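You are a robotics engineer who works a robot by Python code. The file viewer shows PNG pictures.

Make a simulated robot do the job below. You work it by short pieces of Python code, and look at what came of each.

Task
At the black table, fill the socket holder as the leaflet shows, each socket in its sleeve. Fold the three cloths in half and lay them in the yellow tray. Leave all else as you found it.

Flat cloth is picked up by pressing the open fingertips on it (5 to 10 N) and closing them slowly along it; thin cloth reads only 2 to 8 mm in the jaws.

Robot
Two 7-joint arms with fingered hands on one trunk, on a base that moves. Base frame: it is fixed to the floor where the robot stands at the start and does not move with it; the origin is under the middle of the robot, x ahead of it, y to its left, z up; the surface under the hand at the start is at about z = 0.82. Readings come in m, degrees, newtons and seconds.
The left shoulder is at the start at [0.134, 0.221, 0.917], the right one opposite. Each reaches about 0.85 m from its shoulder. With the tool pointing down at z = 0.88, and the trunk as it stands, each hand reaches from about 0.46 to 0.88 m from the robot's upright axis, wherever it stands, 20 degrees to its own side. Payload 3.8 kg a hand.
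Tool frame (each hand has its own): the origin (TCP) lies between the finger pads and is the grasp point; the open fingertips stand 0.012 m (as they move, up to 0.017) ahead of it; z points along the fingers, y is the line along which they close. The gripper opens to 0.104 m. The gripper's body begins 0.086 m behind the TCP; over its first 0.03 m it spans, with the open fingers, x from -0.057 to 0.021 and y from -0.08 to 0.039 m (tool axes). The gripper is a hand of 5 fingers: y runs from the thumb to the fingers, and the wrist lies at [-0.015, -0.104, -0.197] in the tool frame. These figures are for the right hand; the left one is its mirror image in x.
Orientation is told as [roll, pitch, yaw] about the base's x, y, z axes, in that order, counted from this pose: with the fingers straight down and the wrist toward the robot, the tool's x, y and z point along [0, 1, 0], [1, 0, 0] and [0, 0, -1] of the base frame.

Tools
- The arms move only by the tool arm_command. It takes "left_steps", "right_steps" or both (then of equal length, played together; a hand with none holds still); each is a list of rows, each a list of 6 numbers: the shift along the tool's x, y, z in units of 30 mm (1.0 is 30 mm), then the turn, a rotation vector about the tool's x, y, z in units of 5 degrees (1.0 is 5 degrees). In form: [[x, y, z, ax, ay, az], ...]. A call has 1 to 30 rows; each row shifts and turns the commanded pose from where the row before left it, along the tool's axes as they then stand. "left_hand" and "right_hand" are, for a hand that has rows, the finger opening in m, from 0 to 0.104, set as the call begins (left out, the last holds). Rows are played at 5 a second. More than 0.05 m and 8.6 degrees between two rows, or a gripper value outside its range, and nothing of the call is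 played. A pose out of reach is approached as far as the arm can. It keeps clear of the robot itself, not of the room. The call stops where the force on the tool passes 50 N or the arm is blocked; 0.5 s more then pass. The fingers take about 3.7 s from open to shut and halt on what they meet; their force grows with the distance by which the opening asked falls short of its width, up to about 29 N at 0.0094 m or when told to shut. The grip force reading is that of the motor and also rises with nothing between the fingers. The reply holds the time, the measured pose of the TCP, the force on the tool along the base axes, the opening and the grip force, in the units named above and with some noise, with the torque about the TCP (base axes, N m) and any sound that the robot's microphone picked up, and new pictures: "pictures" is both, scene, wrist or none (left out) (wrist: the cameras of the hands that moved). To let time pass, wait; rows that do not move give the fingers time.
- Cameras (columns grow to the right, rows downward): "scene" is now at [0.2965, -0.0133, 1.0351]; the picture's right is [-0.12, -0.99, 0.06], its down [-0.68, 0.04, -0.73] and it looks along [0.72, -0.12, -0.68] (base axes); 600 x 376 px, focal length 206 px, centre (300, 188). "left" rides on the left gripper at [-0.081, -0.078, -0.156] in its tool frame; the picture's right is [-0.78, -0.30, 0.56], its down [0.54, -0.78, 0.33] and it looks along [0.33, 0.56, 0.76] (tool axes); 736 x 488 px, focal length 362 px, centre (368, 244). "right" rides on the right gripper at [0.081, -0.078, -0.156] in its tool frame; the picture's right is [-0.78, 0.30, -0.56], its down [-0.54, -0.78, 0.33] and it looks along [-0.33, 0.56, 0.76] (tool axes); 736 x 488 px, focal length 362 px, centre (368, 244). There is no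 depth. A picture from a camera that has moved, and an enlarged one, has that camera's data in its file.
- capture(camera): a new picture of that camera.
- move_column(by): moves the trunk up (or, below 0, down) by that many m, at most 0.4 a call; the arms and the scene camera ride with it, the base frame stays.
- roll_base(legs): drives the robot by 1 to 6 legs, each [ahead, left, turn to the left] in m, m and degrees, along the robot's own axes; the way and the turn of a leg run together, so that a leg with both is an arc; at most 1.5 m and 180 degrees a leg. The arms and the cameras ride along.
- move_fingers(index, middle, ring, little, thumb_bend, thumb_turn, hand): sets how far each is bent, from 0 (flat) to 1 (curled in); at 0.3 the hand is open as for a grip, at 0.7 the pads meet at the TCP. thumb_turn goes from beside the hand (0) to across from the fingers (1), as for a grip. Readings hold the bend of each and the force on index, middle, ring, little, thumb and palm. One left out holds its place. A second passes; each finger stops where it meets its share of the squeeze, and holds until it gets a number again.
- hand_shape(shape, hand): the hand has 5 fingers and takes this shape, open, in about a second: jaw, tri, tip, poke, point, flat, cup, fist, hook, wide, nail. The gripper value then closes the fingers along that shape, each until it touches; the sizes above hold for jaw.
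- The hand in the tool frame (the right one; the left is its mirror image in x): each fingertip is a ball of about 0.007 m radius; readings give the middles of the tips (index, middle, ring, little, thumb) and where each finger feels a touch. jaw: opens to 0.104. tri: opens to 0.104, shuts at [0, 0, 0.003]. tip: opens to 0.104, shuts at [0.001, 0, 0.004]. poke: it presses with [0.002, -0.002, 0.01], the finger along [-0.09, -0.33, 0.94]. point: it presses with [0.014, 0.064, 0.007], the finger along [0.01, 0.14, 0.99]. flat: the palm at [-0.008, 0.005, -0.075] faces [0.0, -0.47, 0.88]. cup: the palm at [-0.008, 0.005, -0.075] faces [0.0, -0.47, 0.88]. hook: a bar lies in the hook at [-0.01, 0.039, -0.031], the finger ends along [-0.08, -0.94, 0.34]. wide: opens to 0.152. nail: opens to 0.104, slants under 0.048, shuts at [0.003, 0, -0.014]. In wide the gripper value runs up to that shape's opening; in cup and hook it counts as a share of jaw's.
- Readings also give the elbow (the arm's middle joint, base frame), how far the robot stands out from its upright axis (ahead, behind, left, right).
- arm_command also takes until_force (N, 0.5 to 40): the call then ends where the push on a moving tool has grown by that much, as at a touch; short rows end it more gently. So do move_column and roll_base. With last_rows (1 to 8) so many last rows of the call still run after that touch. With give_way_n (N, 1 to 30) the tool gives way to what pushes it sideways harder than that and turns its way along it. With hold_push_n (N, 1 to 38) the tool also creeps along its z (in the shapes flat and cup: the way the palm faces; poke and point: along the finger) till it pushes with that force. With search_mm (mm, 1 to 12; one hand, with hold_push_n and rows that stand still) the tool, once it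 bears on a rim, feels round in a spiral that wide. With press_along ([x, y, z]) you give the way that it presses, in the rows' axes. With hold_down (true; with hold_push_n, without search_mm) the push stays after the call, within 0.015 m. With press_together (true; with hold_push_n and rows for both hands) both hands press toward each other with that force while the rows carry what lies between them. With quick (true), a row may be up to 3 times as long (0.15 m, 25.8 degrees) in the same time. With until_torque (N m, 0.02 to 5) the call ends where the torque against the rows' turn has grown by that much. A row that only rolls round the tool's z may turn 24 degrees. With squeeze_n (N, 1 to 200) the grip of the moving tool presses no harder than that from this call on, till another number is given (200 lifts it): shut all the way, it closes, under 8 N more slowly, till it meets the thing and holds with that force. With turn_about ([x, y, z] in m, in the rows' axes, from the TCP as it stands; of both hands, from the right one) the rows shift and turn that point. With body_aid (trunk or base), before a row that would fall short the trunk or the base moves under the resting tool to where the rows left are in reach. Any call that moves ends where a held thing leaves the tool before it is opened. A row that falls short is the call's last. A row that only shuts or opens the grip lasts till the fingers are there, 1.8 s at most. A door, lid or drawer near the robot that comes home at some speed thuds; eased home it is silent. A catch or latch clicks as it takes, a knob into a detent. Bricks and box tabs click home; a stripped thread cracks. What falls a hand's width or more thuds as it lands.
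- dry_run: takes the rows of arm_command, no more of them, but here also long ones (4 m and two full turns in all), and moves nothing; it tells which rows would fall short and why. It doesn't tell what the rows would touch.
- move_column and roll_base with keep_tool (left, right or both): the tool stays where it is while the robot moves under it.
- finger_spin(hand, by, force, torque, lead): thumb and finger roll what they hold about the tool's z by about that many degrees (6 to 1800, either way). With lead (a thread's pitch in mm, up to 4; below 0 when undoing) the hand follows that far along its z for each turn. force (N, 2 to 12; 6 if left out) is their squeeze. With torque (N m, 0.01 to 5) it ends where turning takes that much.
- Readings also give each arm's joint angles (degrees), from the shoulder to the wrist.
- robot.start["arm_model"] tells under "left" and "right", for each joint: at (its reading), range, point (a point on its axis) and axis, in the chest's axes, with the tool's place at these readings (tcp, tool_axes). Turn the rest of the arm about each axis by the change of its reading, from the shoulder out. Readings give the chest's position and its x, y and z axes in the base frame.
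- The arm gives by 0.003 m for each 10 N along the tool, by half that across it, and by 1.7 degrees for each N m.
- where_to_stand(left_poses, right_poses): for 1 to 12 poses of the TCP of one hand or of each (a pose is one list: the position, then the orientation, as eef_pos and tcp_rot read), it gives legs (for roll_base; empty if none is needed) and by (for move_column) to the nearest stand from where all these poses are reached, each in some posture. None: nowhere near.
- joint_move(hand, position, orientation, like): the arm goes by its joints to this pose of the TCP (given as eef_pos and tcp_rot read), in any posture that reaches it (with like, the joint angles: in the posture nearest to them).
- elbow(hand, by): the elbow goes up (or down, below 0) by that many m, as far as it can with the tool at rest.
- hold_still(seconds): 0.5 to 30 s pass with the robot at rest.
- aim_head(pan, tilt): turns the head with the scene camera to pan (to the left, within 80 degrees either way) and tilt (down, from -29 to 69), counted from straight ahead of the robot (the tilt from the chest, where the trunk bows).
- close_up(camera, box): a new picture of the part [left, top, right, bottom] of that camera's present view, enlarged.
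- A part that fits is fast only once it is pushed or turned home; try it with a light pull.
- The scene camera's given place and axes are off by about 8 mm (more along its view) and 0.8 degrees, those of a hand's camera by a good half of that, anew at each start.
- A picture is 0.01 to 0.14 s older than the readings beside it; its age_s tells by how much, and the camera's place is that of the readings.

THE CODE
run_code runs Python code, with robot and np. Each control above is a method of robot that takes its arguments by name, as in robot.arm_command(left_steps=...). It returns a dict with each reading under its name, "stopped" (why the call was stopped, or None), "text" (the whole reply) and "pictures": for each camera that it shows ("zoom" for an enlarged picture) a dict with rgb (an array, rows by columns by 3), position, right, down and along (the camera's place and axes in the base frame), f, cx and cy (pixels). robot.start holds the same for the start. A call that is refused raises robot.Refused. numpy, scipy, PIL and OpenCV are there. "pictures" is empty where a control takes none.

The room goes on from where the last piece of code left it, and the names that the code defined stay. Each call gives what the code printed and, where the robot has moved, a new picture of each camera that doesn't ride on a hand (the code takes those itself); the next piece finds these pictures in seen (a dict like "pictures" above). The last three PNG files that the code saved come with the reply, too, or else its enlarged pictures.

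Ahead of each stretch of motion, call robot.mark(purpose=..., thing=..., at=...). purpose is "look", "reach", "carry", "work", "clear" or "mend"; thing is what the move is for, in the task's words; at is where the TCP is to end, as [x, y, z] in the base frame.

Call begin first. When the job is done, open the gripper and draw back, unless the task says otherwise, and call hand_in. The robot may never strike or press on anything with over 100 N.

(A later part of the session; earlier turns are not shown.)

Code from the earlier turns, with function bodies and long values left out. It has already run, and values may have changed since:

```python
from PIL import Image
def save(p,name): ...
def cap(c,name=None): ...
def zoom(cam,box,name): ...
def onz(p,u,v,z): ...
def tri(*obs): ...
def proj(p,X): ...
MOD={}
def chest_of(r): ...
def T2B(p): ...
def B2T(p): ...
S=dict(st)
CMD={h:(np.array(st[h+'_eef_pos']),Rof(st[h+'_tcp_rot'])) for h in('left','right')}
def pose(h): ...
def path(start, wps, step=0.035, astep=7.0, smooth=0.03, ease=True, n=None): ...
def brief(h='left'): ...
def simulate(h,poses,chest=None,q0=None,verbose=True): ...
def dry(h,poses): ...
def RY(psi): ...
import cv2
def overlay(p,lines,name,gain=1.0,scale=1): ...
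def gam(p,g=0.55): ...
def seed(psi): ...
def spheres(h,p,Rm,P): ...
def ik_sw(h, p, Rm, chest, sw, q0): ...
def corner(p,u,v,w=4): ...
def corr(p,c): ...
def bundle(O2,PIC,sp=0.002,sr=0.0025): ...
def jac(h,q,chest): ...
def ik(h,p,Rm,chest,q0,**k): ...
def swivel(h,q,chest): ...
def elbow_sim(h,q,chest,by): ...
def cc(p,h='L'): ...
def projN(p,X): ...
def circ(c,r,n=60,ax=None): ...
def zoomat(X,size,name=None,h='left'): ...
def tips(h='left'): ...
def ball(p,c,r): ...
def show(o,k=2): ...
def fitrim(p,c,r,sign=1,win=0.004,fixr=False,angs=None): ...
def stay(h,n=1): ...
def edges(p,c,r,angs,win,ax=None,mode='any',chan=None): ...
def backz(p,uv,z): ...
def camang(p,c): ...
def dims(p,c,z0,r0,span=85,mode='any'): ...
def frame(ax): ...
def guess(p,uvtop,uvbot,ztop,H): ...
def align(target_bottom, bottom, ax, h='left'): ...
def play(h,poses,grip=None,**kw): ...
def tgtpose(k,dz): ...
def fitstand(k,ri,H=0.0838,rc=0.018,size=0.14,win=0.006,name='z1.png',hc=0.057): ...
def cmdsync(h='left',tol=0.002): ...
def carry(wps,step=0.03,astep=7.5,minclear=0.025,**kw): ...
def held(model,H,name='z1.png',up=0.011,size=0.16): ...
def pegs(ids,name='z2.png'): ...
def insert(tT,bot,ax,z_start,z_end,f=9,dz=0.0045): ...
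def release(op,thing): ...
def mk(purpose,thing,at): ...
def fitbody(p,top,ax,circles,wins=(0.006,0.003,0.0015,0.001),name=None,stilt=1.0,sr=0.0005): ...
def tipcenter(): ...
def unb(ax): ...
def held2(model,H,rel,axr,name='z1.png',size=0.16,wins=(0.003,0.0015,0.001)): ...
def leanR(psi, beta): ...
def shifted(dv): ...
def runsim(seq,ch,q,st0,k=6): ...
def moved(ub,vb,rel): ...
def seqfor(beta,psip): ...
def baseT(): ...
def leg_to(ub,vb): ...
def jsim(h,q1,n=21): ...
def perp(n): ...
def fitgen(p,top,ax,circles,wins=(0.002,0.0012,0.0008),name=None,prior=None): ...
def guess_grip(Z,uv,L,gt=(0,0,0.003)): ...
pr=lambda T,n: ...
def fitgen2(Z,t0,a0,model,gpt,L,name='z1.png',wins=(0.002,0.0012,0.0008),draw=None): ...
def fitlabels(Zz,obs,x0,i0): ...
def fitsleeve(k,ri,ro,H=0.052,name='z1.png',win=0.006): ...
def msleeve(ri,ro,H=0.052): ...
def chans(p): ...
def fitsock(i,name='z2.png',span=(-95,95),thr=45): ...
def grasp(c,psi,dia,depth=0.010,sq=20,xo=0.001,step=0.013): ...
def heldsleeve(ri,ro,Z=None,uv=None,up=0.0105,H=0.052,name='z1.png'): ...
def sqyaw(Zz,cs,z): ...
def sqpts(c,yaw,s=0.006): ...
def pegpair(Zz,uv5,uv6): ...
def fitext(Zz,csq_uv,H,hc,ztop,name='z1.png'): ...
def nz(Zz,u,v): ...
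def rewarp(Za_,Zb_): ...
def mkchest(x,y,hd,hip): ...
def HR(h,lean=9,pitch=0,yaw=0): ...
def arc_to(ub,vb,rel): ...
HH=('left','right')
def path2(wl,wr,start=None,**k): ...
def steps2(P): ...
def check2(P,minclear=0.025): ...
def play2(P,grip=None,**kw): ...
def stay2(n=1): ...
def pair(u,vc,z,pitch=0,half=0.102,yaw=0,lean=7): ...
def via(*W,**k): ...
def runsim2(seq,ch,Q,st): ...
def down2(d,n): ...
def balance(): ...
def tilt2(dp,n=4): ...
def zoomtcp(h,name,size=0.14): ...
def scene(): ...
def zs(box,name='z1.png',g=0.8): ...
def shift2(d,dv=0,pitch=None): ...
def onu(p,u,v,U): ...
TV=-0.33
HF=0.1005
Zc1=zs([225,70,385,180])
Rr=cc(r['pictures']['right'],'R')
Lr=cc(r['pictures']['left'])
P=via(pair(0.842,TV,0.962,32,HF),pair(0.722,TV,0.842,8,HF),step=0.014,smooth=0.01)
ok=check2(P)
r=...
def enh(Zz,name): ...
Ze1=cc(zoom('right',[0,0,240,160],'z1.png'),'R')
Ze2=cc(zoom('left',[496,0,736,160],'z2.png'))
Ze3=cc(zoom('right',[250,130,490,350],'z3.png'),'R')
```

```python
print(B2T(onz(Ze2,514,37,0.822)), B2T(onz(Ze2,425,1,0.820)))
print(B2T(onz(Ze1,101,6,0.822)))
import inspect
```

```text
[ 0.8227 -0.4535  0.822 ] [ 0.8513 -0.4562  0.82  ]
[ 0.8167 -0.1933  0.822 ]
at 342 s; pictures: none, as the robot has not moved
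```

```python
PL=cc(cap('left','a.png'),'L'); PR=cc(cap('right','b.png'),'R'); PS=scene(); 
print(proj(PS,T2B([0.78,-0.33,0.83])))
u,v=proj(PS,T2B([0.78,-0.33,0.83]))
ZS=zs([int(u-90),int(v-55),int(u+90),int(v+58)],'c.png')
```

```text
[306.2254 136.8711]
at 342 s; pictures: a.png, b.png, c.png
```

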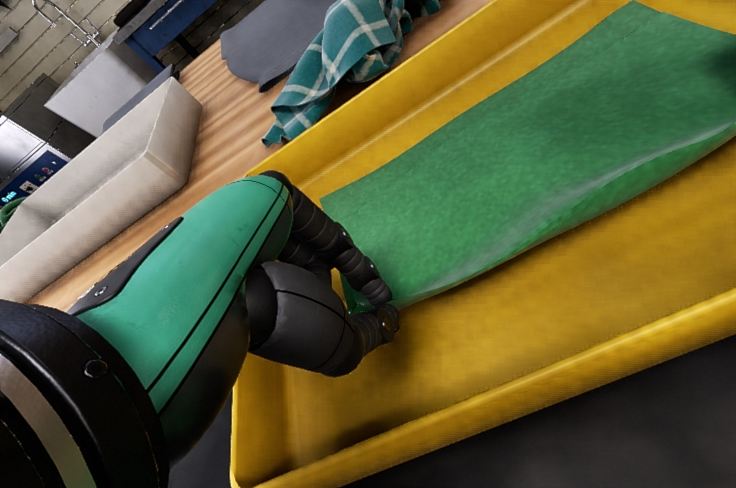

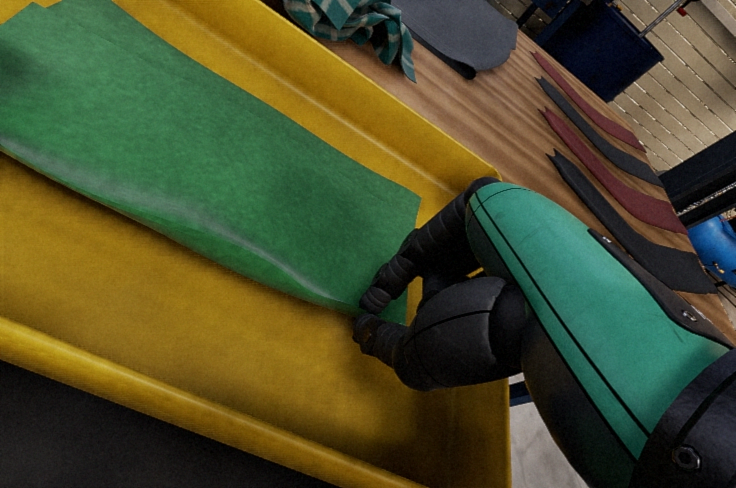

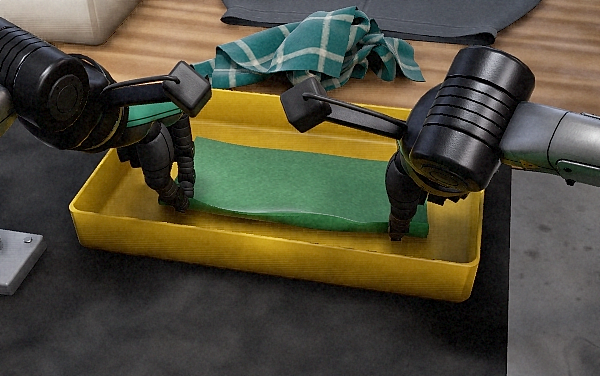

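```python
mk('clear','green cloth',T2B([0.73,-0.33,0.885]))
P={h:[(CMD[h][0]-[0,0,(0.004 if h=='left' else 0.001)*min(1,(k+1)/2)],CMD[h][1]) for k in range(6)] for h in HH}
st={h:P[h][-1] for h in HH}
P2=via(pair(0.724,TV,0.87,8,HF),pair(0.745,TV,0.885,6,HF),start=st,step=0.012)
P={h:P[h]+P2[h] for h in HH}
print(len(P['left']))
if check2(P): r=play2(P,grip=0.03)
PL=cc(cap('left','a.png'),'L'); PR=cc(cap('right','b.png'),'R'); PS=scene(); 
u,v=proj(PS,T2B([0.78,-0.33,0.83]))
ZS=zs([int(u-70),int(v-44),int(u+70),int(v+44)],'c.png')
```

```text
12
sim n 12 maxerr 0.0mm 0.0deg min clear 45 at row 0 sphere 19 qend [ 75.  31. -47.  70.  48. -64.  22.]
sim n 12 maxerr 0.0mm 0.0deg min clear 303 at row 7 sphere 11 qend [  99.   17.  -90.   69. -128.   62. -111.]
['every row is in reach']
left T [ 0.7448 -0.2302  0.8854] miss [-0.2 -0.7  0.4] F [-0.2, -0.3, 0.0] open 0.027 grip 0.1 ff [0.0, 0.0, 0.0, 0.0, 0.1, 0.1] q [75, 30, -46, 70, 48, -64, 23]
right T [ 0.7455 -0.4309  0.8858] miss [ 0.4 -0.4  0.8] F [-0.1, -0.1, 0.0] open 0.0321 grip 0.0 ff [0.1, 0.0, 0.1, 0.0, 0.0, 0.0] q [99, 17, -90, 69, -128, 62, -111]
at 345 s; pictures: scene, a.png, b.png, c.png
```

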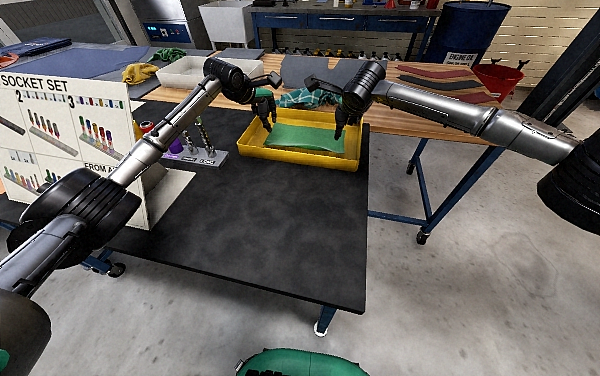

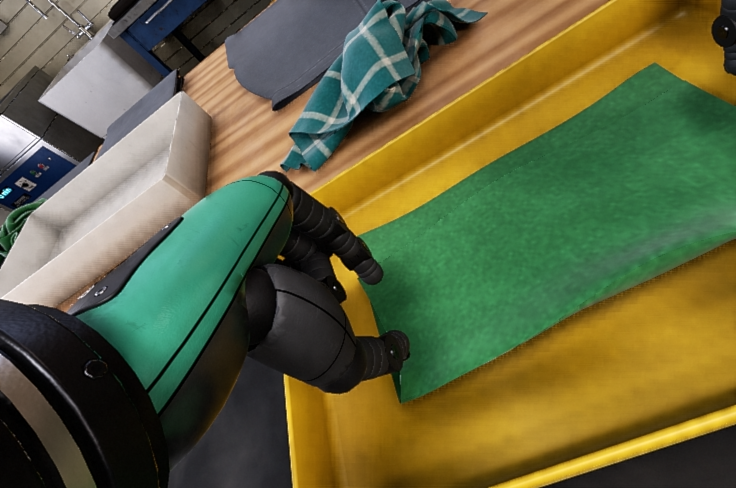

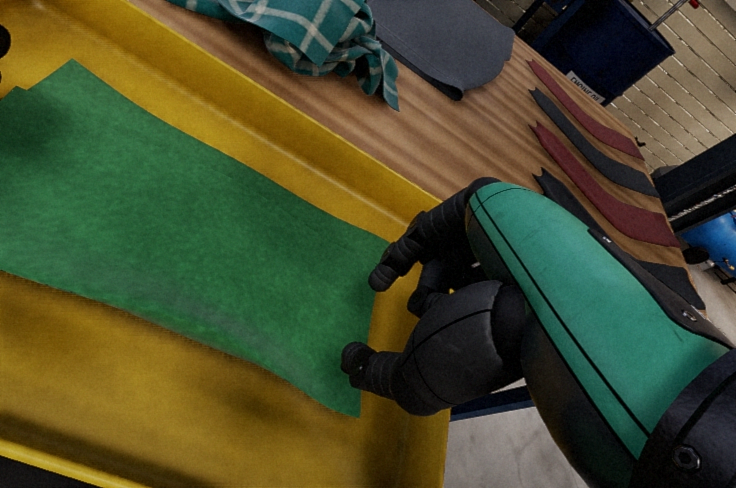

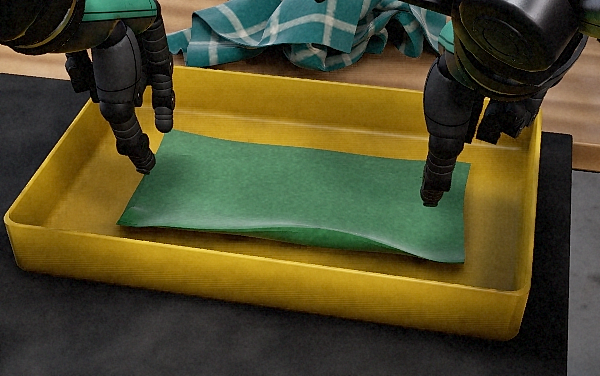

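```python
Za=zoomat(T2B([0.83,-0.195,0.822]),0.14,None,'right'); enh(Za,'a.png')
Zb=zoomat(T2B([0.83,-0.455,0.822]),0.14,None,'left'); enh(Zb,'b.png')
enh(ZS,'c.png')
for n,p,pts in (('L',PL,[(655,64),(402,403),(359,237)]),('R',PR,[(72,59),(17,87),(360,417),(389,243)]),('S',ZS,[(119,224),(463,263),(470,163),(172,129)])):
    for q in pts: print(n,q,B2T(onz(p,*q,0.822)))
```

```text
L (655, 64) [ 0.8503 -0.4529  0.822 ]
L (402, 403) [ 0.7134 -0.2025  0.822 ]
L (359, 237) [ 0.8544 -0.2071  0.822 ]
R (72, 59) [ 0.8564 -0.1966  0.822 ]
R (17, 87) [ 0.8142 -0.1955  0.822 ]
R (360, 417) [ 0.7184 -0.4663  0.822 ]
R (389, 243) [ 0.8547 -0.4541  0.822 ]
S (119, 224) [ 0.7229 -0.2001  0.822 ]
S (463, 263) [ 0.7276 -0.4597  0.822 ]
S (470, 163) [ 0.8578 -0.4542  0.822 ]
S (172, 129) [ 0.8616 -0.1988  0.822 ]
at 345 s; pictures: a.png, b.png, c.png
```

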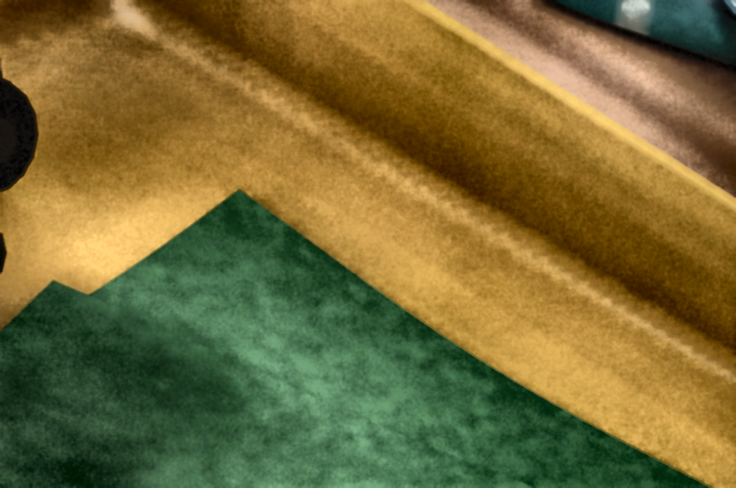

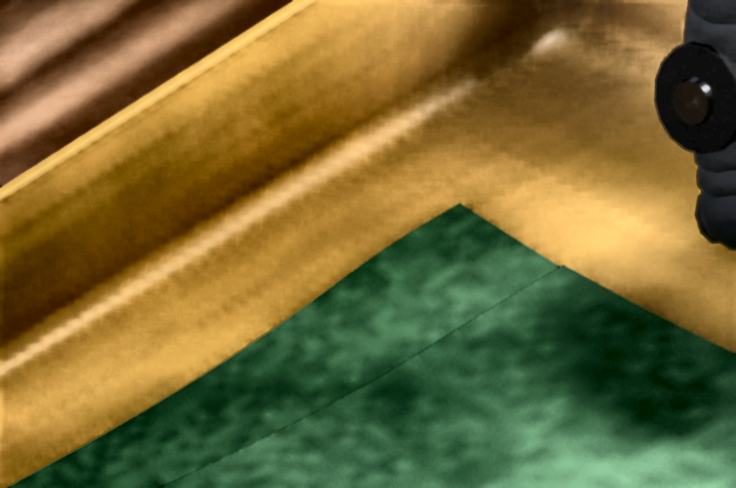

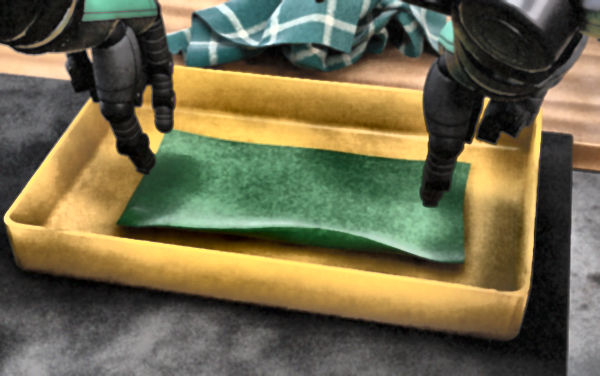

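```python
mk('work','green cloth',T2B([0.815,-0.33,0.836]))
def pr(ul,ur,zl,zr,pitch=0,vl=-0.232,vr=-0.428):
    return {'left':(T2B([ul,vl,zl]),HR('left',7,pitch,0)),'right':(T2B([ur,vr,zr]),HR('right',7,pitch,0))}
P=via(pr(0.774,0.779,0.865,0.868,1),pr(0.777,0.783,0.842,0.846,-0.3),step=0.012)
if check2(P):
    r=play2(P)
    r=play2(stay2(3))
    T0={h:(np.array(S[h+'_wrist_force']),np.array(S[h+'_wrist_torque'])) for h in HH}
    for h in HH: print(h,[np.round(B2T(t),4).tolist() for t in tips(h)])
    r=play2(stay2(10),hold_push_n=2)
    print(r['text'][:600])
    balance()
    for h in HH: cmdsync(h,0.0005)
```

```text
sim n 7 maxerr 0.1mm 0.0deg min clear 52 at row 0 sphere 23 qend [ 81.  19. -48.  44.  51. -61.  12.]
sim n 7 maxerr 0.0mm 0.0deg min clear 311 at row 0 sphere 11 qend [  96.    4.  -87.   41. -119.   56. -128.]
['every row is in reach']
left T [ 0.7775 -0.2314  0.8408] miss [ 0.6  0.6 -1.2] F [0.1, -0.1, 0.1] open 0.027 grip 0.1 ff [0.1, 0.0, 0.0, 0.0, 0.0, 0.1] q [81, 18, -47, 44, 50, -61, 12]
right T [ 0.7832 -0.4279  0.845 ] miss [ 0.2  0.1 -1. ] F [-0.1, -0.2, 0.1] open 0.0321 grip 0.0 ff [0.1, 0.1, 0.0, 0.0, 0.0, 0.1] q [96, 4, -88, 41, -119, 56, -128]
left T [ 0.7775 -0.2315  0.8412] miss [ 0.  -0.1  0.4] F [0.1, -0.3, 0.3] open 0.027 grip 0.0 ff [0.0, 0.0, 0.0, 0.0, 0.1, 0.0] q [81, 18, -47, 44, 50, -61, 12]
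right T [ 0.7832 -0.4279  0.8451] miss [0.  0.  0.1] F [-0.1, -0.3, 0.0] open 0.0321 grip 0.0 ff [0.0, 0.0, 0.1, 0.0, 0.1, 0.0] q [96, 5, -88, 41, -119, 56, -128]
left [[0.7994, -0.2318, 0.8366], [0.7739, -0.2174, 0.8867], [0.7703, -0.1998, 0.8931], [0.7681, -0.1883, 0.8991], [0.7546, -0.2322, 0.8382]]
right [[0.8047, -0.4274, 0.8403], [0.7795, -0.4425, 0.891], [0.7767, -0.4592, 0.8973], [0.7762, -0.4705, 0.9014], [0.7601, -0.4268, 0.8423]]
left T [ 0.777  -0.2322  0.8362] miss [-0.6 -0.7 -5. ] F [-0.1, 0.1, 1.6] open 0.0329 grip 3.6 ff [0.1, 0.1, 0.0, 0.0, 0.0, 0.0] q [81, 18, -47, 44, 50, -60, 12]
right T [ 0.7827 -0.4272  0.8371] miss [-0.4  0.8 -8. ] F [0.0, -0.2, 0.1] open 0.0321 grip 6.7 ff [0.0, 0.0, 0.0, 0.0, 0.1, 0.0] q [95, 4, -88, 40, -119, 56, -128]
t: 349.6
left_eef_pos: [0.7435, -0.3239, 0.8362]
left_tcp_rot: [-7.0, 0.4, -6.7]
left_wrist_force: [-0.1, 0.1, 1.6]
left_mean force: [0.08, -0.2, 0.99]
left_wrist_torque: [0.03, -0.03, 0.03]
left_opening: 0.0329
left_grip_force: 3.6
left_shape: tip
left_bend: [0.58, 0.93, 0.95, 0.97, 0.57, 1.0]
left_finger forces: [0.1, 0.1, 0.0, 0.0, 0.0, 0.0]
left_fingertips: [[0.0001, 0.0219, 0.0045], [0.0084, -0.0039, -0.0468], [0.0251, -0.0075, -0.0553], [0.0358, -0.0097, -0.0627], [-0.0002, -0.0224, 0.0016]]
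left_joint angles: [80.6, 18.3, -47.4, 43.9, 50.1, -60.3, 12.0]
left_elbow: [0.324, -0.2028, 1.00
left F [-0.2466  0.3731  1.3   ] M [-0.0138 -0.052   0.    ] contact offset u 40.0 v -10.7 mm [np.float64(0.8316), np.float64(0.8348)] [-7.0, 0.4, -6.7]
right F [0.0873 0.1113 0.1   ] M [-0.0123  0.0187  0.    ] contact offset u -186.5 v -123.3 mm [np.float64(0.8323), np.float64(0.8343)] [7.0, 0.2, -6.7]
cmd offset [ 0.0003 -0.0001 -0.0008]
cmd offset [-0.0003 -0.0001  0.0005]
at 350 s; pictures: scene
```

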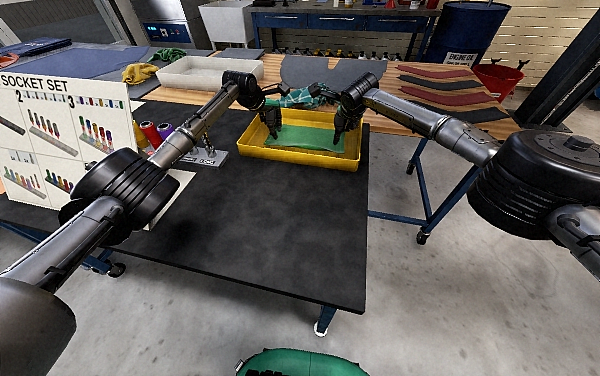

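```python
def slide2(dl,dr,n,pre=0):
    return {h:[CMD[h]]*pre+[(CMD[h][0]+T2B([d*(k+1)/n,0,0]),CMD[h][1]) for k in range(n)] for h,d in (('left',dl),('right',dr))}
r=play2(slide2(0.018,0.014,5,5),hold_push_n=2.5,hold_down=True)
balance()
Za=zoomat(T2B([0.83,-0.205,0.822]),0.16,None,'right'); enh(Za,'a.png')
Zb=zoomat(T2B([0.83,-0.445,0.822]),0.16,None,'left'); enh(Zb,'b.png')
ZS=zs([int(u-70),int(v-44),int(u+70),int(v+44)],'c.png')
```

```text
TEXT stopped in row 2 (right hand): the held thing left the tool; the commanded pose is now the measured one
left T [ 0.777  -0.2321  0.8356] miss [-18.2   2.3   0.2] F [-0.3, -0.4, 0.5] open 0.0192 grip 7.0 ff [0.1, 0.0, 0.0, 0.0, 0.0, 0.0] q [81, 18, -47, 44, 50, -60, 12]
right T [ 0.7832 -0.4272  0.8368] miss [-13.1   1.7  -0.8] F [0.0, -0.3, 0.3] open 0.0289 grip 0.1 ff [0.0, 0.0, 0.0, 0.1, 0.0, 0.0] q [95, 4, -88, 40, -119, 55, -128]
left F [-0.3851 -0.1473  0.2   ] M [ 0.0072 -0.0596  0.02  ] contact offset u 297.8 v 36.0 mm [np.float64(0.8337), np.float64(0.8348)] [-7.0, 0.4, -6.7]
right F [0.0993 0.012  0.3   ] M [0.0051 0.0409 0.02  ] contact offset u -136.4 v 17.1 mm [np.float64(0.8319), np.float64(0.834)] [7.0, 0.2, -6.7]
at 350 s; pictures: scene, a.png, b.png, c.png
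```

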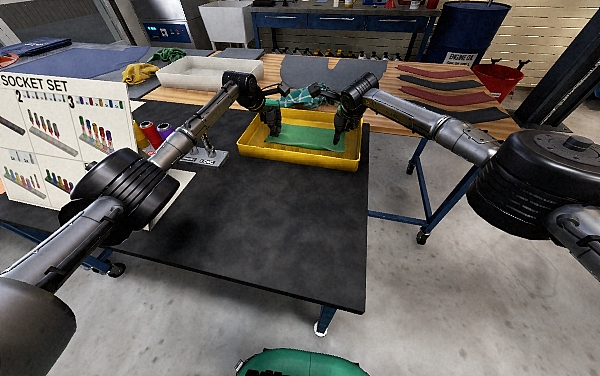

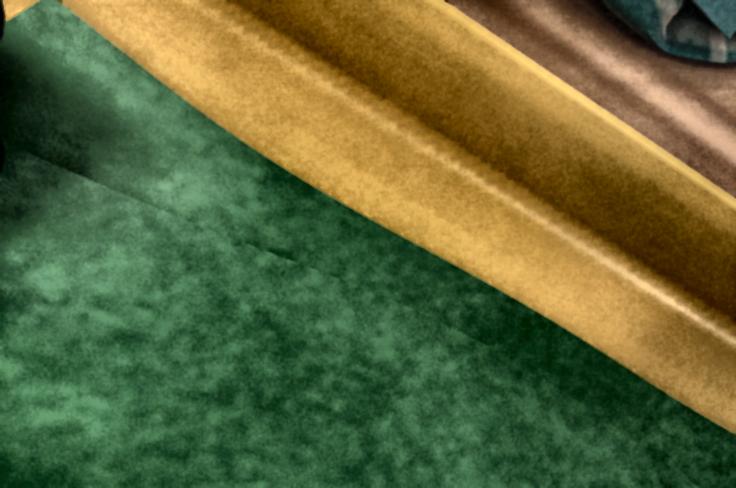

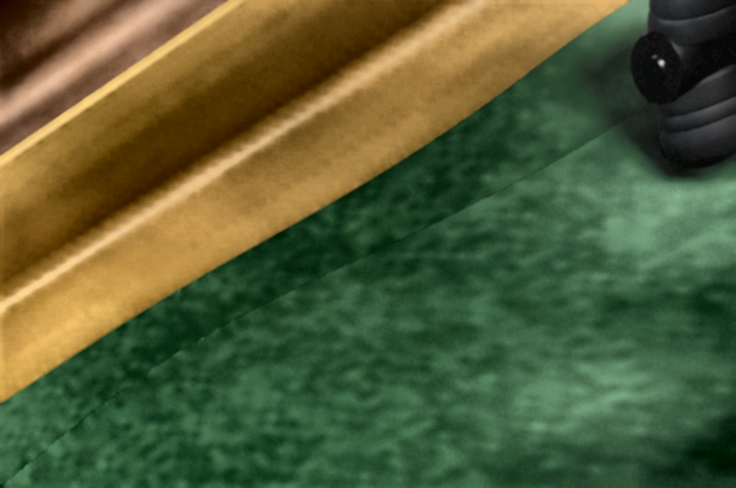

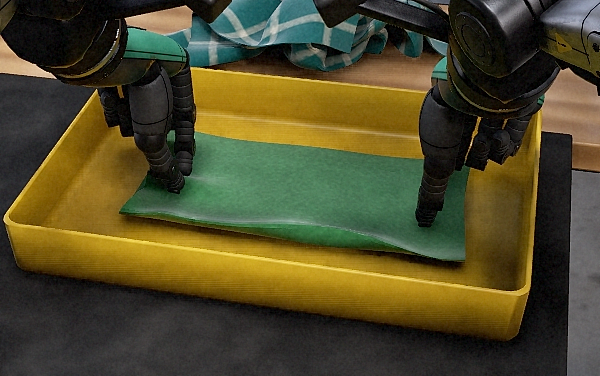

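```python
print(r['text'])
PL=cc(cap('left','a.png'),'L'); PR=cc(cap('right','b.png'),'R')
u0,v0=proj(scene(),T2B([0.78,-0.23,0.83])); Z3=zs([int(u0-30),int(v0-19),int(u0+30),int(v0+19)],'c.png')
```

```text
t: 350.4
left_eef_pos: [0.7435, -0.3238, 0.8356]
left_tcp_rot: [-7.0, 0.4, -6.7]
left_wrist_force: [-0.3, -0.4, 0.5]
left_wrist_torque: [0.05, -0.04, 0.05]
left_opening: 0.0192
left_grip_force: 7.0
left_shape: tip
left_bend: [0.7, 0.97, 0.99, 1.0, 0.63, 1.0]
left_finger forces: [0.1, 0.0, 0.0, 0.0, 0.0, 0.0]
left_fingertips: [[-0.0023, 0.0102, 0.0021], [0.0082, -0.0042, -0.0534], [0.025, -0.0065, -0.0609], [0.0345, -0.0068, -0.0672], [-0.0013, -0.0111, 0.001]]
left_joint angles: [80.6, 18.3, -47.4, 43.9, 50.1, -60.3, 12.0]
left_elbow: [0.324, -0.2028, 1.007]
right_eef_pos: [0.7262, -0.5182, 0.8368]
right_tcp_rot: [7.0, 0.2, -6.7]
right_wrist_force: [0.0, -0.3, 0.3]
right_wrist_torque: [0.04, 0.02, 0.05]
right_opening: 0.0289
right_grip_force: 0.1
right_shape: tip
right_bend: [0.59, 0.93, 0.95, 0.96, 0.59, 1.0]
right_finger forces: [0.0, 0.0, 0.0, 0.1, 0.0, 0.0]
right_fingertips: [[-0.0001, 0.0214, 0.0048], [-0.0089, -0.0039, -0.0473], [-0.0247, -0.0068, -0.0556], [-0.0354, -0.0073, -0.061], [0.0008, -0.0231, 0.003]]
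right_joint angles: [95.2, 4.1, -88.0, 40.2, -118.9, 55.4, -127.7]
right_elbow: [0.3341, -0.7078, 1.058]
left joints allow a turn about the tool's z of: [20.0, -50.0]
right joints allow a turn about the tool's z of: [20.0, -30.0]
trunk travel left (down, up): [-0.175, 0.281]
robot x, y, heading: [-0.0224, -0.4925, -1.5]
stands out: [0.81, 0.37, 0.37, 0.31]
chest position: [0.0077, -0.489, 1.0994]
chest axes: [[0.9783, -0.0202, -0.206], [0.0206, 0.9998, 0.0], [0.206, -0.0042, 0.9785]]
head pan, tilt: [7.9, 35.9]
stops so far: 1
stopped in row 2 (right hand): the held thing left the tool; the commanded pose is now the measured one
at 350 s; pictures: a.png, b.png, c.png
```

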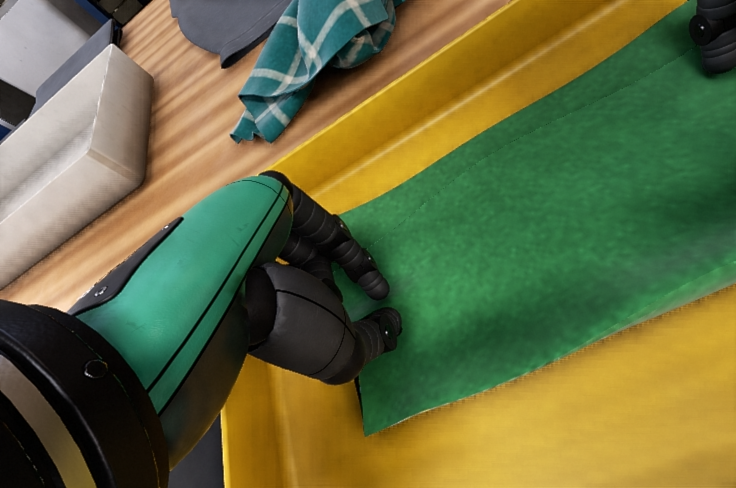

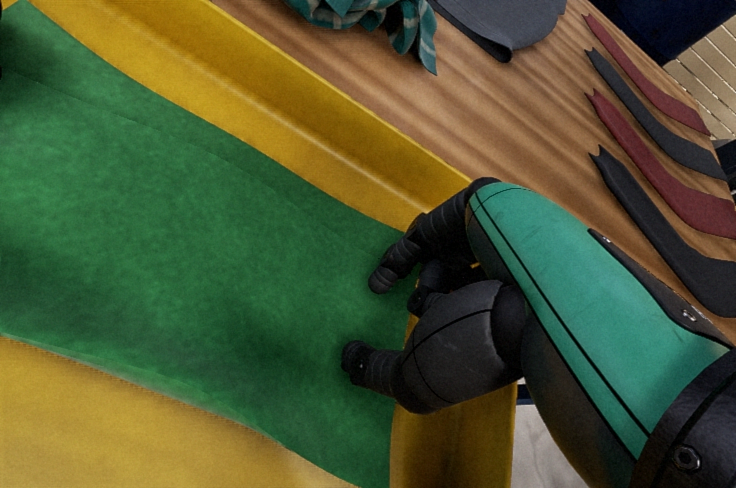

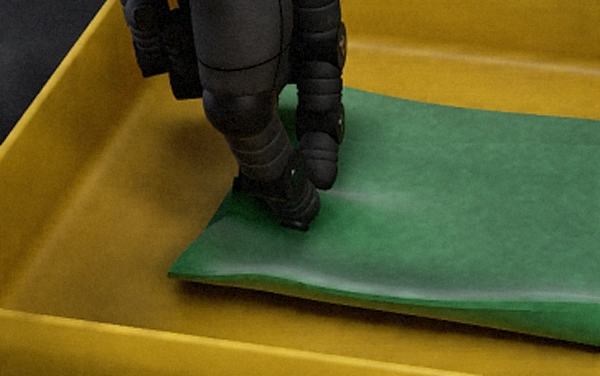

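```python
print('before', B2T(onz(PR,22,0,0.821)), B2T(onz(PL,340,214,0.821)), B2T(onz(PR,413,229,0.821)), B2T(onz(PL,364,436,0.824)))
for h in HH: cmdsync(h,0.0005)
P={h:[(CMD[h][0]-[0,0,dz*min(1,(k+1)/2)]+T2B([d*max(0,k-1)/5,0,0]),CMD[h][1]) for k in range(7)] for h,d,dz in (('left',0.017,0.0005),('right',0.014,0.002))}
r=play2(P)
balance()
PL=cc(cap('left'),'L'); PR=cc(cap('right'),'R'); enh(PL,'a.png'); enh(PR,'b.png')
ZS=zs([int(u-70),int(v-44),int(u+70),int(v+44)],'c.png')
```

```text
before [ 0.8574 -0.201   0.821 ] [ 0.8584 -0.2227  0.821 ] [ 0.8617 -0.4417  0.821 ] [ 0.7226 -0.1986  0.824 ]
cmd offset [-0.0005  0.0004 -0.0001]
cmd offset [-0.001  -0.0002  0.0011]
left T [ 0.7933 -0.2326  0.8362] miss [-0.3 -0.8  1.2] F [-0.8, -0.2, 2.6] open 0.0111 grip 0.6 ff [0.1, 0.0, 0.0, 0.0, 0.0, 0.0] q [85, 12, -47, 30, 51, -57, 6]
right T [ 0.796  -0.4272  0.8361] miss [-0.2  0.4  0.2] F [-0.5, -0.2, 1.6] open 0.0286 grip 0.0 ff [0.0, 0.0, 0.1, 0.0, 0.0, 0.0] q [95, -2, -86, 29, -116, 53, -134]
left F [-0.9055 -0.0088  2.3   ] M [-0.0051 -0.0409  0.01  ] contact offset u 17.8 v -2.2 mm [np.float64(0.8317), np.float64(0.8335)] [-7.0, 0.3, -6.7]
right F [-0.4091  0.0512  1.6   ] M [-0.031   0.0063 -0.01  ] contact offset u -4.0 v -19.4 mm [np.float64(0.832), np.float64(0.8328)] [7.0, 0.3, -6.7]
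at 352 s; pictures: scene, a.png, b.png, c.png
```

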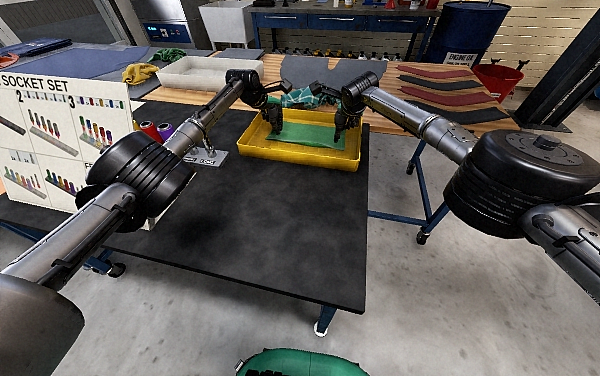

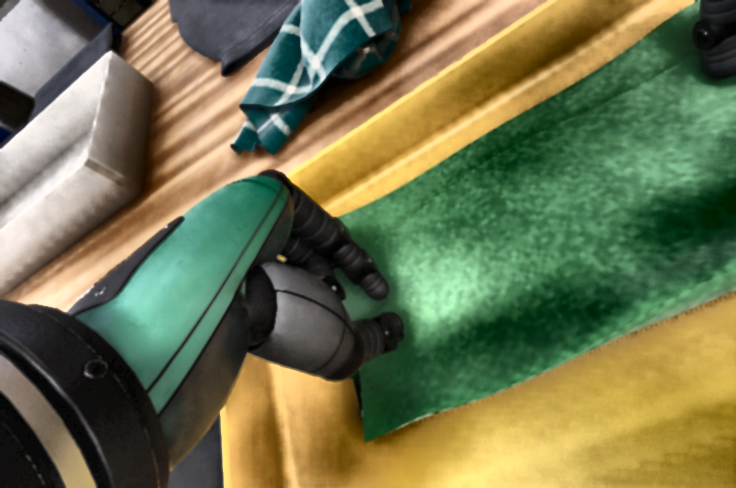

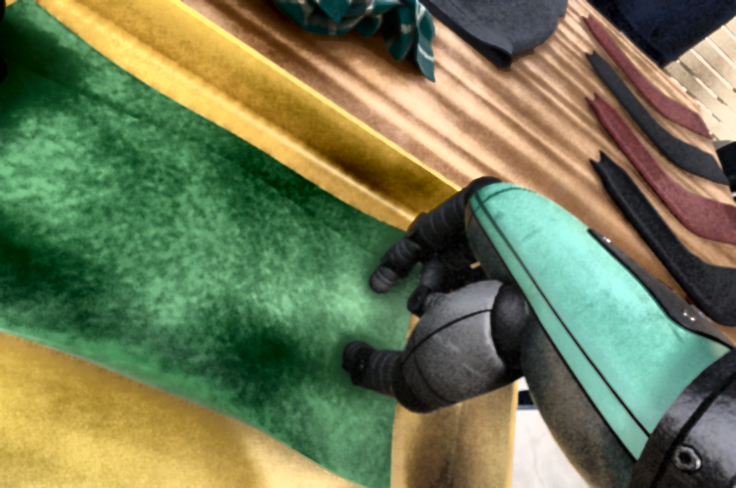

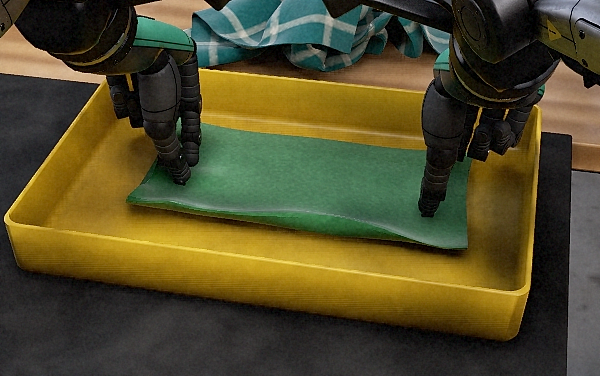

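```python
print('prev Za upper edge',[np.round(B2T(onz(Za,*q,0.824)),4).tolist() for q in [(30,158),(290,260)]],'lower',[np.round(B2T(onz(Za,*q,0.821)),4).tolist() for q in [(60,0),(200,118),(500,290),(735,430)]])
print('prev Zb upper edge',[np.round(B2T(onz(Zb,*q,0.824)),4).tolist() for q in [(630,118),(400,238),(180,355),(10,478)]],'lower',[np.round(B2T(onz(Zb,*q,0.821)),4).tolist() for q in [(625,3),(400,163),(180,290),(2,398)]])
Za2=zoomat(T2B([0.845,-0.25,0.822]),0.16,None,'right'); enh(Za2,'a.png')
Zb2=zoomat(T2B([0.845,-0.41,0.822]),0.16,None,'left'); enh(Zb2,'b.png')
Zc2=zoomat(T2B([0.77,-0.215,0.825]),0.12,None,'left'); save(gam(Zc2,0.7),'c.png')
```

```text
prev Za upper edge [[0.8154, -0.2308, 0.824], [0.8254, -0.2799, 0.824]] lower [[0.8595, -0.2023, 0.821], [0.8504, -0.2413, 0.821], [0.8521, -0.3191, 0.821], [0.8521, -0.3926, 0.821]]
prev Zb upper edge [[0.824, -0.4258, 0.824], [0.8279, -0.3778, 0.824], [0.8317, -0.3238, 0.824], [0.8258, -0.2716, 0.824]] lower [[0.8554, -0.4486, 0.821], [0.85, -0.3919, 0.821], [0.8528, -0.3341, 0.821], [0.8537, -0.2794, 0.821]]
at 352 s; pictures: a.png, b.png, c.png
```

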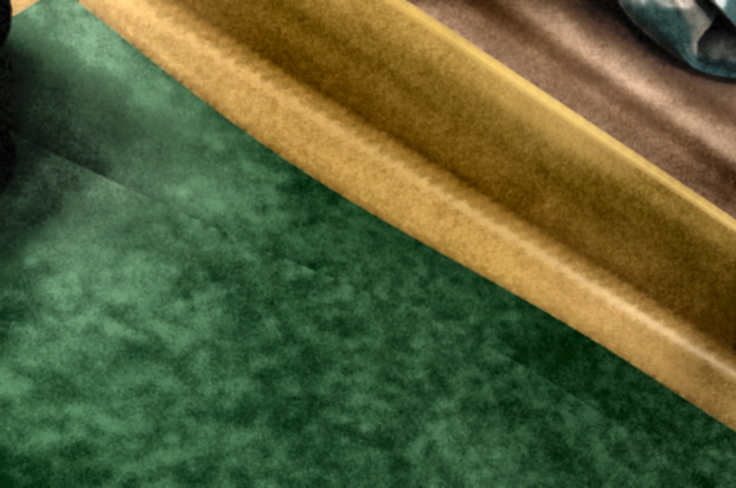

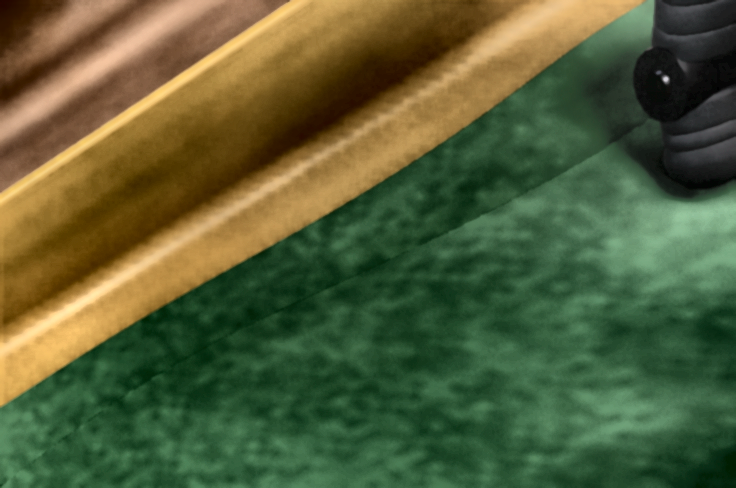

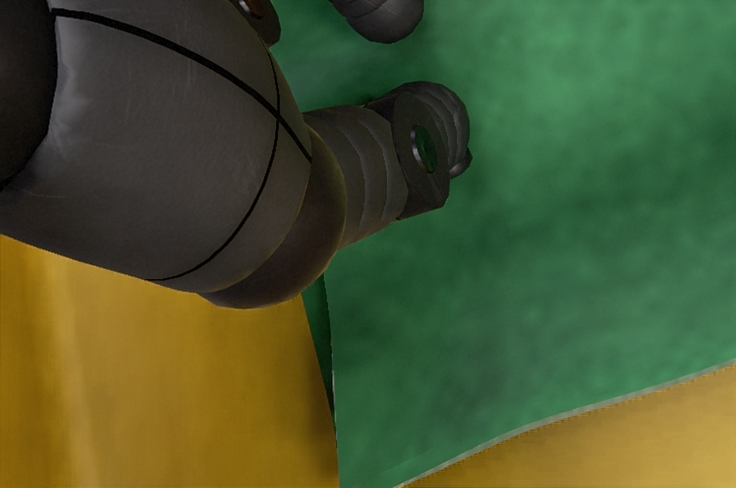

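```python
print(S['chest position'],S['chest axes'],baseT())
```

```text
[0.0072, -0.4891, 1.0995] [[0.9785, -0.0201, -0.2054], [0.0206, 0.9998, 0.0], [0.2053, -0.0042, 0.9787]] (array([ 0.0369, -0.4916]), 5.4)
at 352 s; pictures: none, as the robot has not moved
```

```python
def sym(u,z,yaw=0,lean=7,pitch=0,half=0.1,vc=-0.329):
    return {'left':(T2B([u,vc+half,z]),HR('left',lean,pitch,-yaw)),'right':(T2B([u,vc-half,z]),HR('right',lean,pitch,yaw))}
def chT(ub,vb,rel,hip):
    p=T2B([ub,vb,0]); return mkchest(p[0],p[1],rel-6.9,hip)
Q0={h:np.array(S[h+'_joint angles']) for h in HH}
print(MOD['left']['rng'].tolist(),MOD['right']['rng'].tolist())
for (ub,vb,rel,hip) in [(0.037,-0.4917,5.4,0.82),(0.10,-0.486,5.4,0.82)]:
  for yaw,lean in [(80,-20),(80,-35)]:
    print(ub,vb,hip,yaw,lean)
    seq=[[sym(0.748,0.836)],[sym(0.76,0.875,40,-10),sym(0.81,0.86,yaw,lean),sym(0.81,0.834,yaw,lean)],[sym(0.81,0.95,yaw,lean),sym(0.84,1.09,yaw-20,lean,15)],[sym(0.71,0.95,yaw-20,lean,5)],[sym(0.78,0.91,yaw,lean),sym(0.82,0.84,yaw,lean)]]
    runsim2(seq,chT(ub,vb,rel,hip),Q0,CMD)
```

```text
[[-66.0, 170.0], [-23.0, 147.0], [-147.0, 147.0], [2.0, 144.0], [-164.0, 164.0], [-115.0, 115.0], [-172.0, 172.0]] [[-66.0, 170.0], [-23.0, 147.0], [-147.0, 147.0], [2.0, 144.0], [-164.0, 164.0], [-115.0, 115.0], [-172.0, 172.0]]
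0.037 -0.4917 0.82 80 -20
 | e0 c56/23 sw-38 [75, 26, -47, 58, 50, -63, 17] | e0 c321/11 sw-2 [95, 10, -90, 55, -123, 58, -118]
 | e48 c56/23 sw131 [93, 9, -41, 10, 77, -69, -94] | e97 c319/11 sw41 [123, 16, -133, 77, -89, 20, -171]
 | e107 c84/19 sw128 [106, 10, -38, 10, 79, -73, -84] | e160 c389/11 sw41 [134, 21, -132, 80, -90, 20, -171]
 | e81 c88/18 sw140 [104, 8, -51, 3, 87, -67, -84] | e116 c356/11 sw33 [128, 21, -122, 81, -89, 31, -171]
 | e66 c77/19 sw-30 [93, 10, -54, 11, 93, -70, -101] | e117 c357/11 sw50 [131, 14, -141, 82, -89, 12, -171]
0.037 -0.4917 0.82 80 -35
 | e0 c56/23 sw-38 [75, 26, -47, 58, 50, -63, 17] | e0 c321/11 sw-2 [95, 10, -90, 55, -123, 58, -118]
 | e8 c56/23 sw129 [89, 9, -38, 9, 83, -58, -115] | e74 c319/11 sw55 [120, 6, -146, 70, -103, 2, -171]
 | e6 c78/19 sw129 [110, 9, -40, 10, 79, -56, -82] | e100 c365/2 sw48 [137, 11, -135, 68, -89, 18, -171]
 | e126 c98/18 sw160 [103, 7, -70, 3, 106, -52, -92] | e39 c335/11 sw53 [138, 9, -138, 86, -109, 25, -145]
 | e111 c83/19 sw5 [93, 11, -86, 11, 130, -54, -115] | e113 c312/2 sw54 [114, 7, -146, 57, -163, -9, -114]
0.1 -0.486 0.82 80 -20
 | e0 c10/23 sw-34 [65, 37, -46, 81, 48, -67, 27] | e0 c321/11 sw-1 [95, 20, -92, 79, -128, 65, -105]
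 | e0 c8/23 sw-42 [83, 19, -45, 32, 84, -71, -92] | e61 c319/11 sw43 [126, 17, -136, 84, -92, 17, -171]
 | e0 c35/23 sw-47 [102, 20, -41, 35, 82, -72, -62] | e120 c396/11 sw36 [135, 25, -127, 85, -91, 24, -171]
 | e0 c13/19 sw-31 [72, 48, -43, 92, 78, -68, -39] | e68 c351/11 sw31 [131, 25, -121, 95, -98, 34, -160]
 | e0 c7/20 sw-41 [89, 13, -47, 18, 86, -71, -99] | e88 c360/11 sw46 [133, 19, -138, 88, -92, 15, -171]
0.1 -0.486 0.82 80 -35
 | e0 c10/23 sw-34 [65, 37, -46, 81, 48, -67, 27] | e0 c321/11 sw-1 [95, 20, -92, 79, -128, 65, -105]
 | e0 c4/23 sw-37 [71, 30, -45, 59, 82, -57, -89] | e27 c319/11 sw55 [124, 7, -146, 75, -102, 3, -171]
 | e0 c4/23 sw-42 [91, 30, -42, 62, 73, -61, -53] | e58 c371/11 sw41 [138, 15, -127, 72, -90, 26, -171]
 | e0 c25/19 sw-26 [67, 53, -44, 104, 65, -58, -35] | e3 c335/11 sw46 [141, 16, -132, 102, -122, 34, -134]
 | e0 c3/23 sw-35 [74, 29, -48, 55, 84, -57, -90] | e32 c345/11 sw55 [124, 7, -146, 75, -102, 3, -171]
at 352 s; pictures: none, as the robot has not moved
```

```python
ch=chest_of(S)
for yaw,lean in [(45,-10),(50,-20),(55,-25),(60,-30)]:
    print(yaw,lean)
    seq=[[sym(0.748,0.836)],[sym(0.76,0.87,yaw/2,-5),sym(0.805,0.855,yaw,lean),sym(0.805,0.834,yaw,lean)],[sym(0.80,0.95,yaw-15,lean+5,10),sym(0.84,1.09,20,-5,30)],[sym(0.71,0.95,20,-5,10)],[sym(0.78,0.91,25,-5,5),sym(0.82,0.84,30,-10,10)]]
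    runsim2(seq,ch,Q0,CMD)
    P=via(sym(0.748,0.836),sym(0.76,0.87,yaw/2,-5),sym(0.805,0.855,yaw,lean),sym(0.805,0.834,yaw,lean))
    d=robot.dry_run(**steps2(P)); print([l for l in d['text'].split('\n') if 'fingertips at' not in l])
```

```text
45 -10
 | e0 c51/23 sw-38 [75, 26, -47, 59, 49, -63, 18] | e0 c321/11 sw-2 [95, 13, -90, 58, -123, 59, -117]
 | e22 c52/23 sw134 [93, 6, -44, 10, 69, -59, -59] | e47 c315/11 sw21 [107, 11, -112, 54, -89, 39, -171]
 | e23 c95/19 sw133 [112, 5, -43, 3, 77, -43, -41] | e40 c338/11 sw25 [124, 10, -111, 51, -109, 36, -133]
 | e112 c111/19 sw180 [106, 5, -90, 3, 111, -52, -35] | e0 c290/11 sw28 [125, 18, -116, 82, -109, 49, -119]
 | e94 c110/19 sw-160 [95, 4, -110, 3, 139, -41, -54] | e0 c295/11 sw21 [101, 1, -112, 33, -95, 33, -162]
['left hand would fall short: row 9, 10 (row 9: the arm is stretched; short by 0.008 m and 4.0 degrees; the last pose is in reach with the trunk moved by -0.05 m; with body_aid the robot looks for a place from which the rows are in reach)', 'right hand would fall short: row 9, 10 (row 9: joint 7 at its end (1 is at the shoulder); short by 0.013 m and 6.0 degrees; the last pose is in reach with the trunk moved by -0.15 m; with body_aid the robot looks for a place from which the rows are in reach)']
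50 -20
 | e0 c51/23 sw-38 [75, 26, -47, 59, 49, -63, 18] | e0 c321/11 sw-2 [95, 13, -90, 58, -123, 59, -117]
 | e0 c52/23 sw94 [92, 6, -45, 11, 69, -52, -69] | e36 c316/11 sw32 [111, 8, -123, 55, -91, 33, -171]
 | e29 c112/19 sw138 [112, 5, -48, 3, 82, -42, -41] | e30 c326/11 sw33 [127, 8, -119, 51, -103, 33, -132]
 | e112 c110/19 sw-169 [106, 5, -101, 3, 122, -52, -36] | e0 c290/11 sw36 [130, 16, -124, 82, -104, 44, -117]
 | e94 c109/19 sw-149 [96, 3, -121, 3, 151, -41, -54] | e0 c295/11 sw27 [103, 0, -118, 33, -89, 32, -162]
['right hand would fall short: row 9, 10, 11 (row 9: joint 7 at its end (1 is at the shoulder); short by 0.005 m and 3.0 degrees; another posture of the arm reaches the last pose; with body_aid the robot looks for a place from which the rows are in reach)']
55 -25
 | e0 c51/23 sw-38 [75, 26, -47, 59, 49, -63, 18] | e0 c321/11 sw-2 [95, 13, -90, 58, -123, 59, -117]
 | e0 c52/23 sw-41 [84, 13, -47, 30, 68, -53, -67] | e35 c318/11 sw41 [114, 6, -131, 58, -90, 27, -171]
 | e0 c64/19 sw-48 [96, 19, -39, 43, 59, -50, -16] | e30 c326/11 sw39 [129, 7, -125, 51, -98, 30, -131]
 | e0 c54/18 sw-35 [76, 37, -44, 83, 55, -68, 4] | e0 c290/11 sw43 [134, 13, -129, 82, -100, 40, -115]
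 | e0 c52/19 sw-45 [86, 11, -44, 23, 65, -46, -41] | e0 c295/11 sw31 [104, -1, -122, 33, -85, 30, -162]
['right hand would fall short: row 10, 11, 12 (row 10: joint 7 at its end (1 is at the shoulder); short by 0.008 m and 6.0 degrees; another posture of the arm reaches the last pose; with body_aid the robot looks for a place from which the rows are in reach)']
60 -30
 | e0 c51/23 sw-38 [75, 26, -47, 59, 49, -63, 18] | e0 c321/11 sw-2 [95, 13, -90, 58, -123, 59, -117]
 | e0 c52/23 sw-40 [81, 17, -47, 37, 68, -51, -71] | e37 c319/11 sw48 [118, 4, -138, 60, -91, 21, -171]
 | e0 c60/23 sw-49 [95, 18, -39, 43, 58, -50, -17] | e23 c327/11 sw40 [130, 6, -125, 51, -97, 30, -131]
 | e0 c54/18 sw-36 [75, 37, -43, 83, 54, -68, 4] | e0 c290/11 sw44 [134, 12, -130, 82, -99, 40, -115]
 | e0 c52/19 sw-45 [86, 10, -43, 23, 64, -46, -41] | e0 c295/11 sw32 [104, -1, -123, 33, -84, 30, -162]
['right hand would fall short: row 10, 11, 12, 13 (row 10: joint 7 at its end (1 is at the shoulder); short by 0.007 m and 5.0 degrees; another posture of the arm reaches the last pose; with body_aid the robot looks for a place from which the rows are in reach)']
at 352 s; pictures: scene
```

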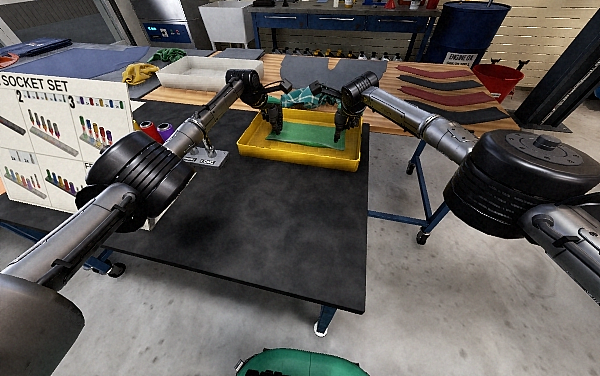

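```python
for yaw,lean in [(50,-25),(50,-30),(55,-30),(55,-35),(60,-35),(60,-40),(65,-40)]:
    P=via(sym(0.742,0.836),sym(0.755,0.87,yaw/2,lean/2),sym(0.80,0.855,yaw,lean),sym(0.80,0.830,yaw,lean))
    d=robot.dry_run(**steps2(P)); print(yaw,lean,[l[:150] for l in d['text'].split('\n') if 'fingertips at' not in l])
```

```text
50 -25 ['right hand would fall short: row 10, 11 (row 10: joint 7 at its end (1 is at the shoulder); short by 0.006 m and 3.0 degrees; another posture of the a']
50 -30 ['right hand would fall short: row 13 (row 13: joint 7 at its end (1 is at the shoulder); short by 0.012 m and 1.0 degrees; another posture of the arm r']
55 -30 ['right hand would fall short: row 11, 12 (row 11: joint 7 at its end (1 is at the shoulder); short by 0.006 m and 3.0 degrees; another posture of the a']
55 -35 ['every row is in reach']
60 -35 ['right hand would fall short: row 12, 13 (row 12: joint 7 at its end (1 is at the shoulder); short by 0.004 m and 3.0 degrees; another posture of the a']
60 -40 ['every row is in reach']
65 -40 ['every row is in reach']
at 352 s; pictures: scene
```

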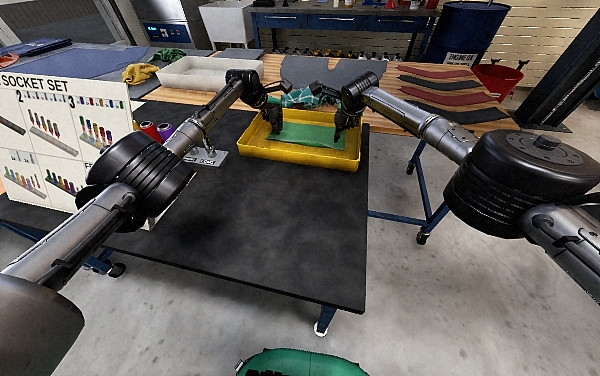

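```python
mk('mend','green cloth',T2B([0.742,-0.33,0.836]))
def edges():
    Za=zoomat(T2B([EU,-0.25,0.822]),0.16,None,'right'); enh(Za,'a.png')
    Zb=zoomat(T2B([EU,-0.41,0.822]),0.16,None,'left'); enh(Zb,'b.png')
    Zs=zs([int(u-70),int(v-44),int(u+70),int(v+44)],'c.png'); return Za,Zb,Zs
for h in HH: cmdsync(h,0.0005)
P={h:[(CMD[h][0]+[0,0,dz]+T2B([-0.016*max(0,k)/4,0,0]),CMD[h][1]) for k in range(5)] for h,dz in (('left',0.0028),('right',0.002))}
r=play2(P); balance()
EU=0.83; Za3,Zb3,ZS3=edges()
```

```text
cmd offset [ 0.0008  0.0001 -0.0006]
cmd offset [ 0.0005 -0.0004 -0.0003]
TEXT stopped in row 4 (left hand): the held thing left the tool; the commanded pose is now the measured one
left T [ 0.7845 -0.2327  0.8381] miss [ 6.4 -1.1 -0.3] F [-0.1, -0.3, 0.3] open 0.0281 grip 0.1 ff [0.0, 0.1, 0.1, 0.1, 0.0, 0.0] q [82, 16, -47, 39, 50, -59, 10]
right T [ 0.7874 -0.4278  0.8369] miss [ 6.8 -1.1 -0.9] F [0.2, -0.1, 0.2] open 0.0308 grip 0.0 ff [0.0, 0.0, 0.0, 0.1, 0.1, 0.1] q [95, 3, -88, 38, -118, 55, -129]
code129:8: RuntimeWarning: divide by zero encountered in scalar divide
  F=B2T(np.array(S[h+'_wrist_force'])-T0[h][0]); M=B2T(np.array(S[h+'_wrist_torque'])-T0[h][1]); print(h,'F',F,'M',M,'contact offset u %.1f v %.1f mm'%(-M[1]/F[2]*1000,M[0]/F[2]*1000),[round(t[2],4) for t in tips(h)][::4],S[h+'_tcp_rot'])
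left F [-0.1986 -0.024   0.    ] M [ 0.0024 -0.0199  0.    ] contact offset u inf v inf mm [np.float64(0.8338), np.float64(0.835)] [-6.9, 0.4, -6.7]
right F [0.2738 0.2346 0.2   ] M [-0.0147  0.0385  0.    ] contact offset u -192.5 v -73.7 mm [np.float64(0.8321), np.float64(0.8343)] [6.9, 0.1, -6.8]
at 353 s; pictures: scene, a.png, b.png, c.png
```

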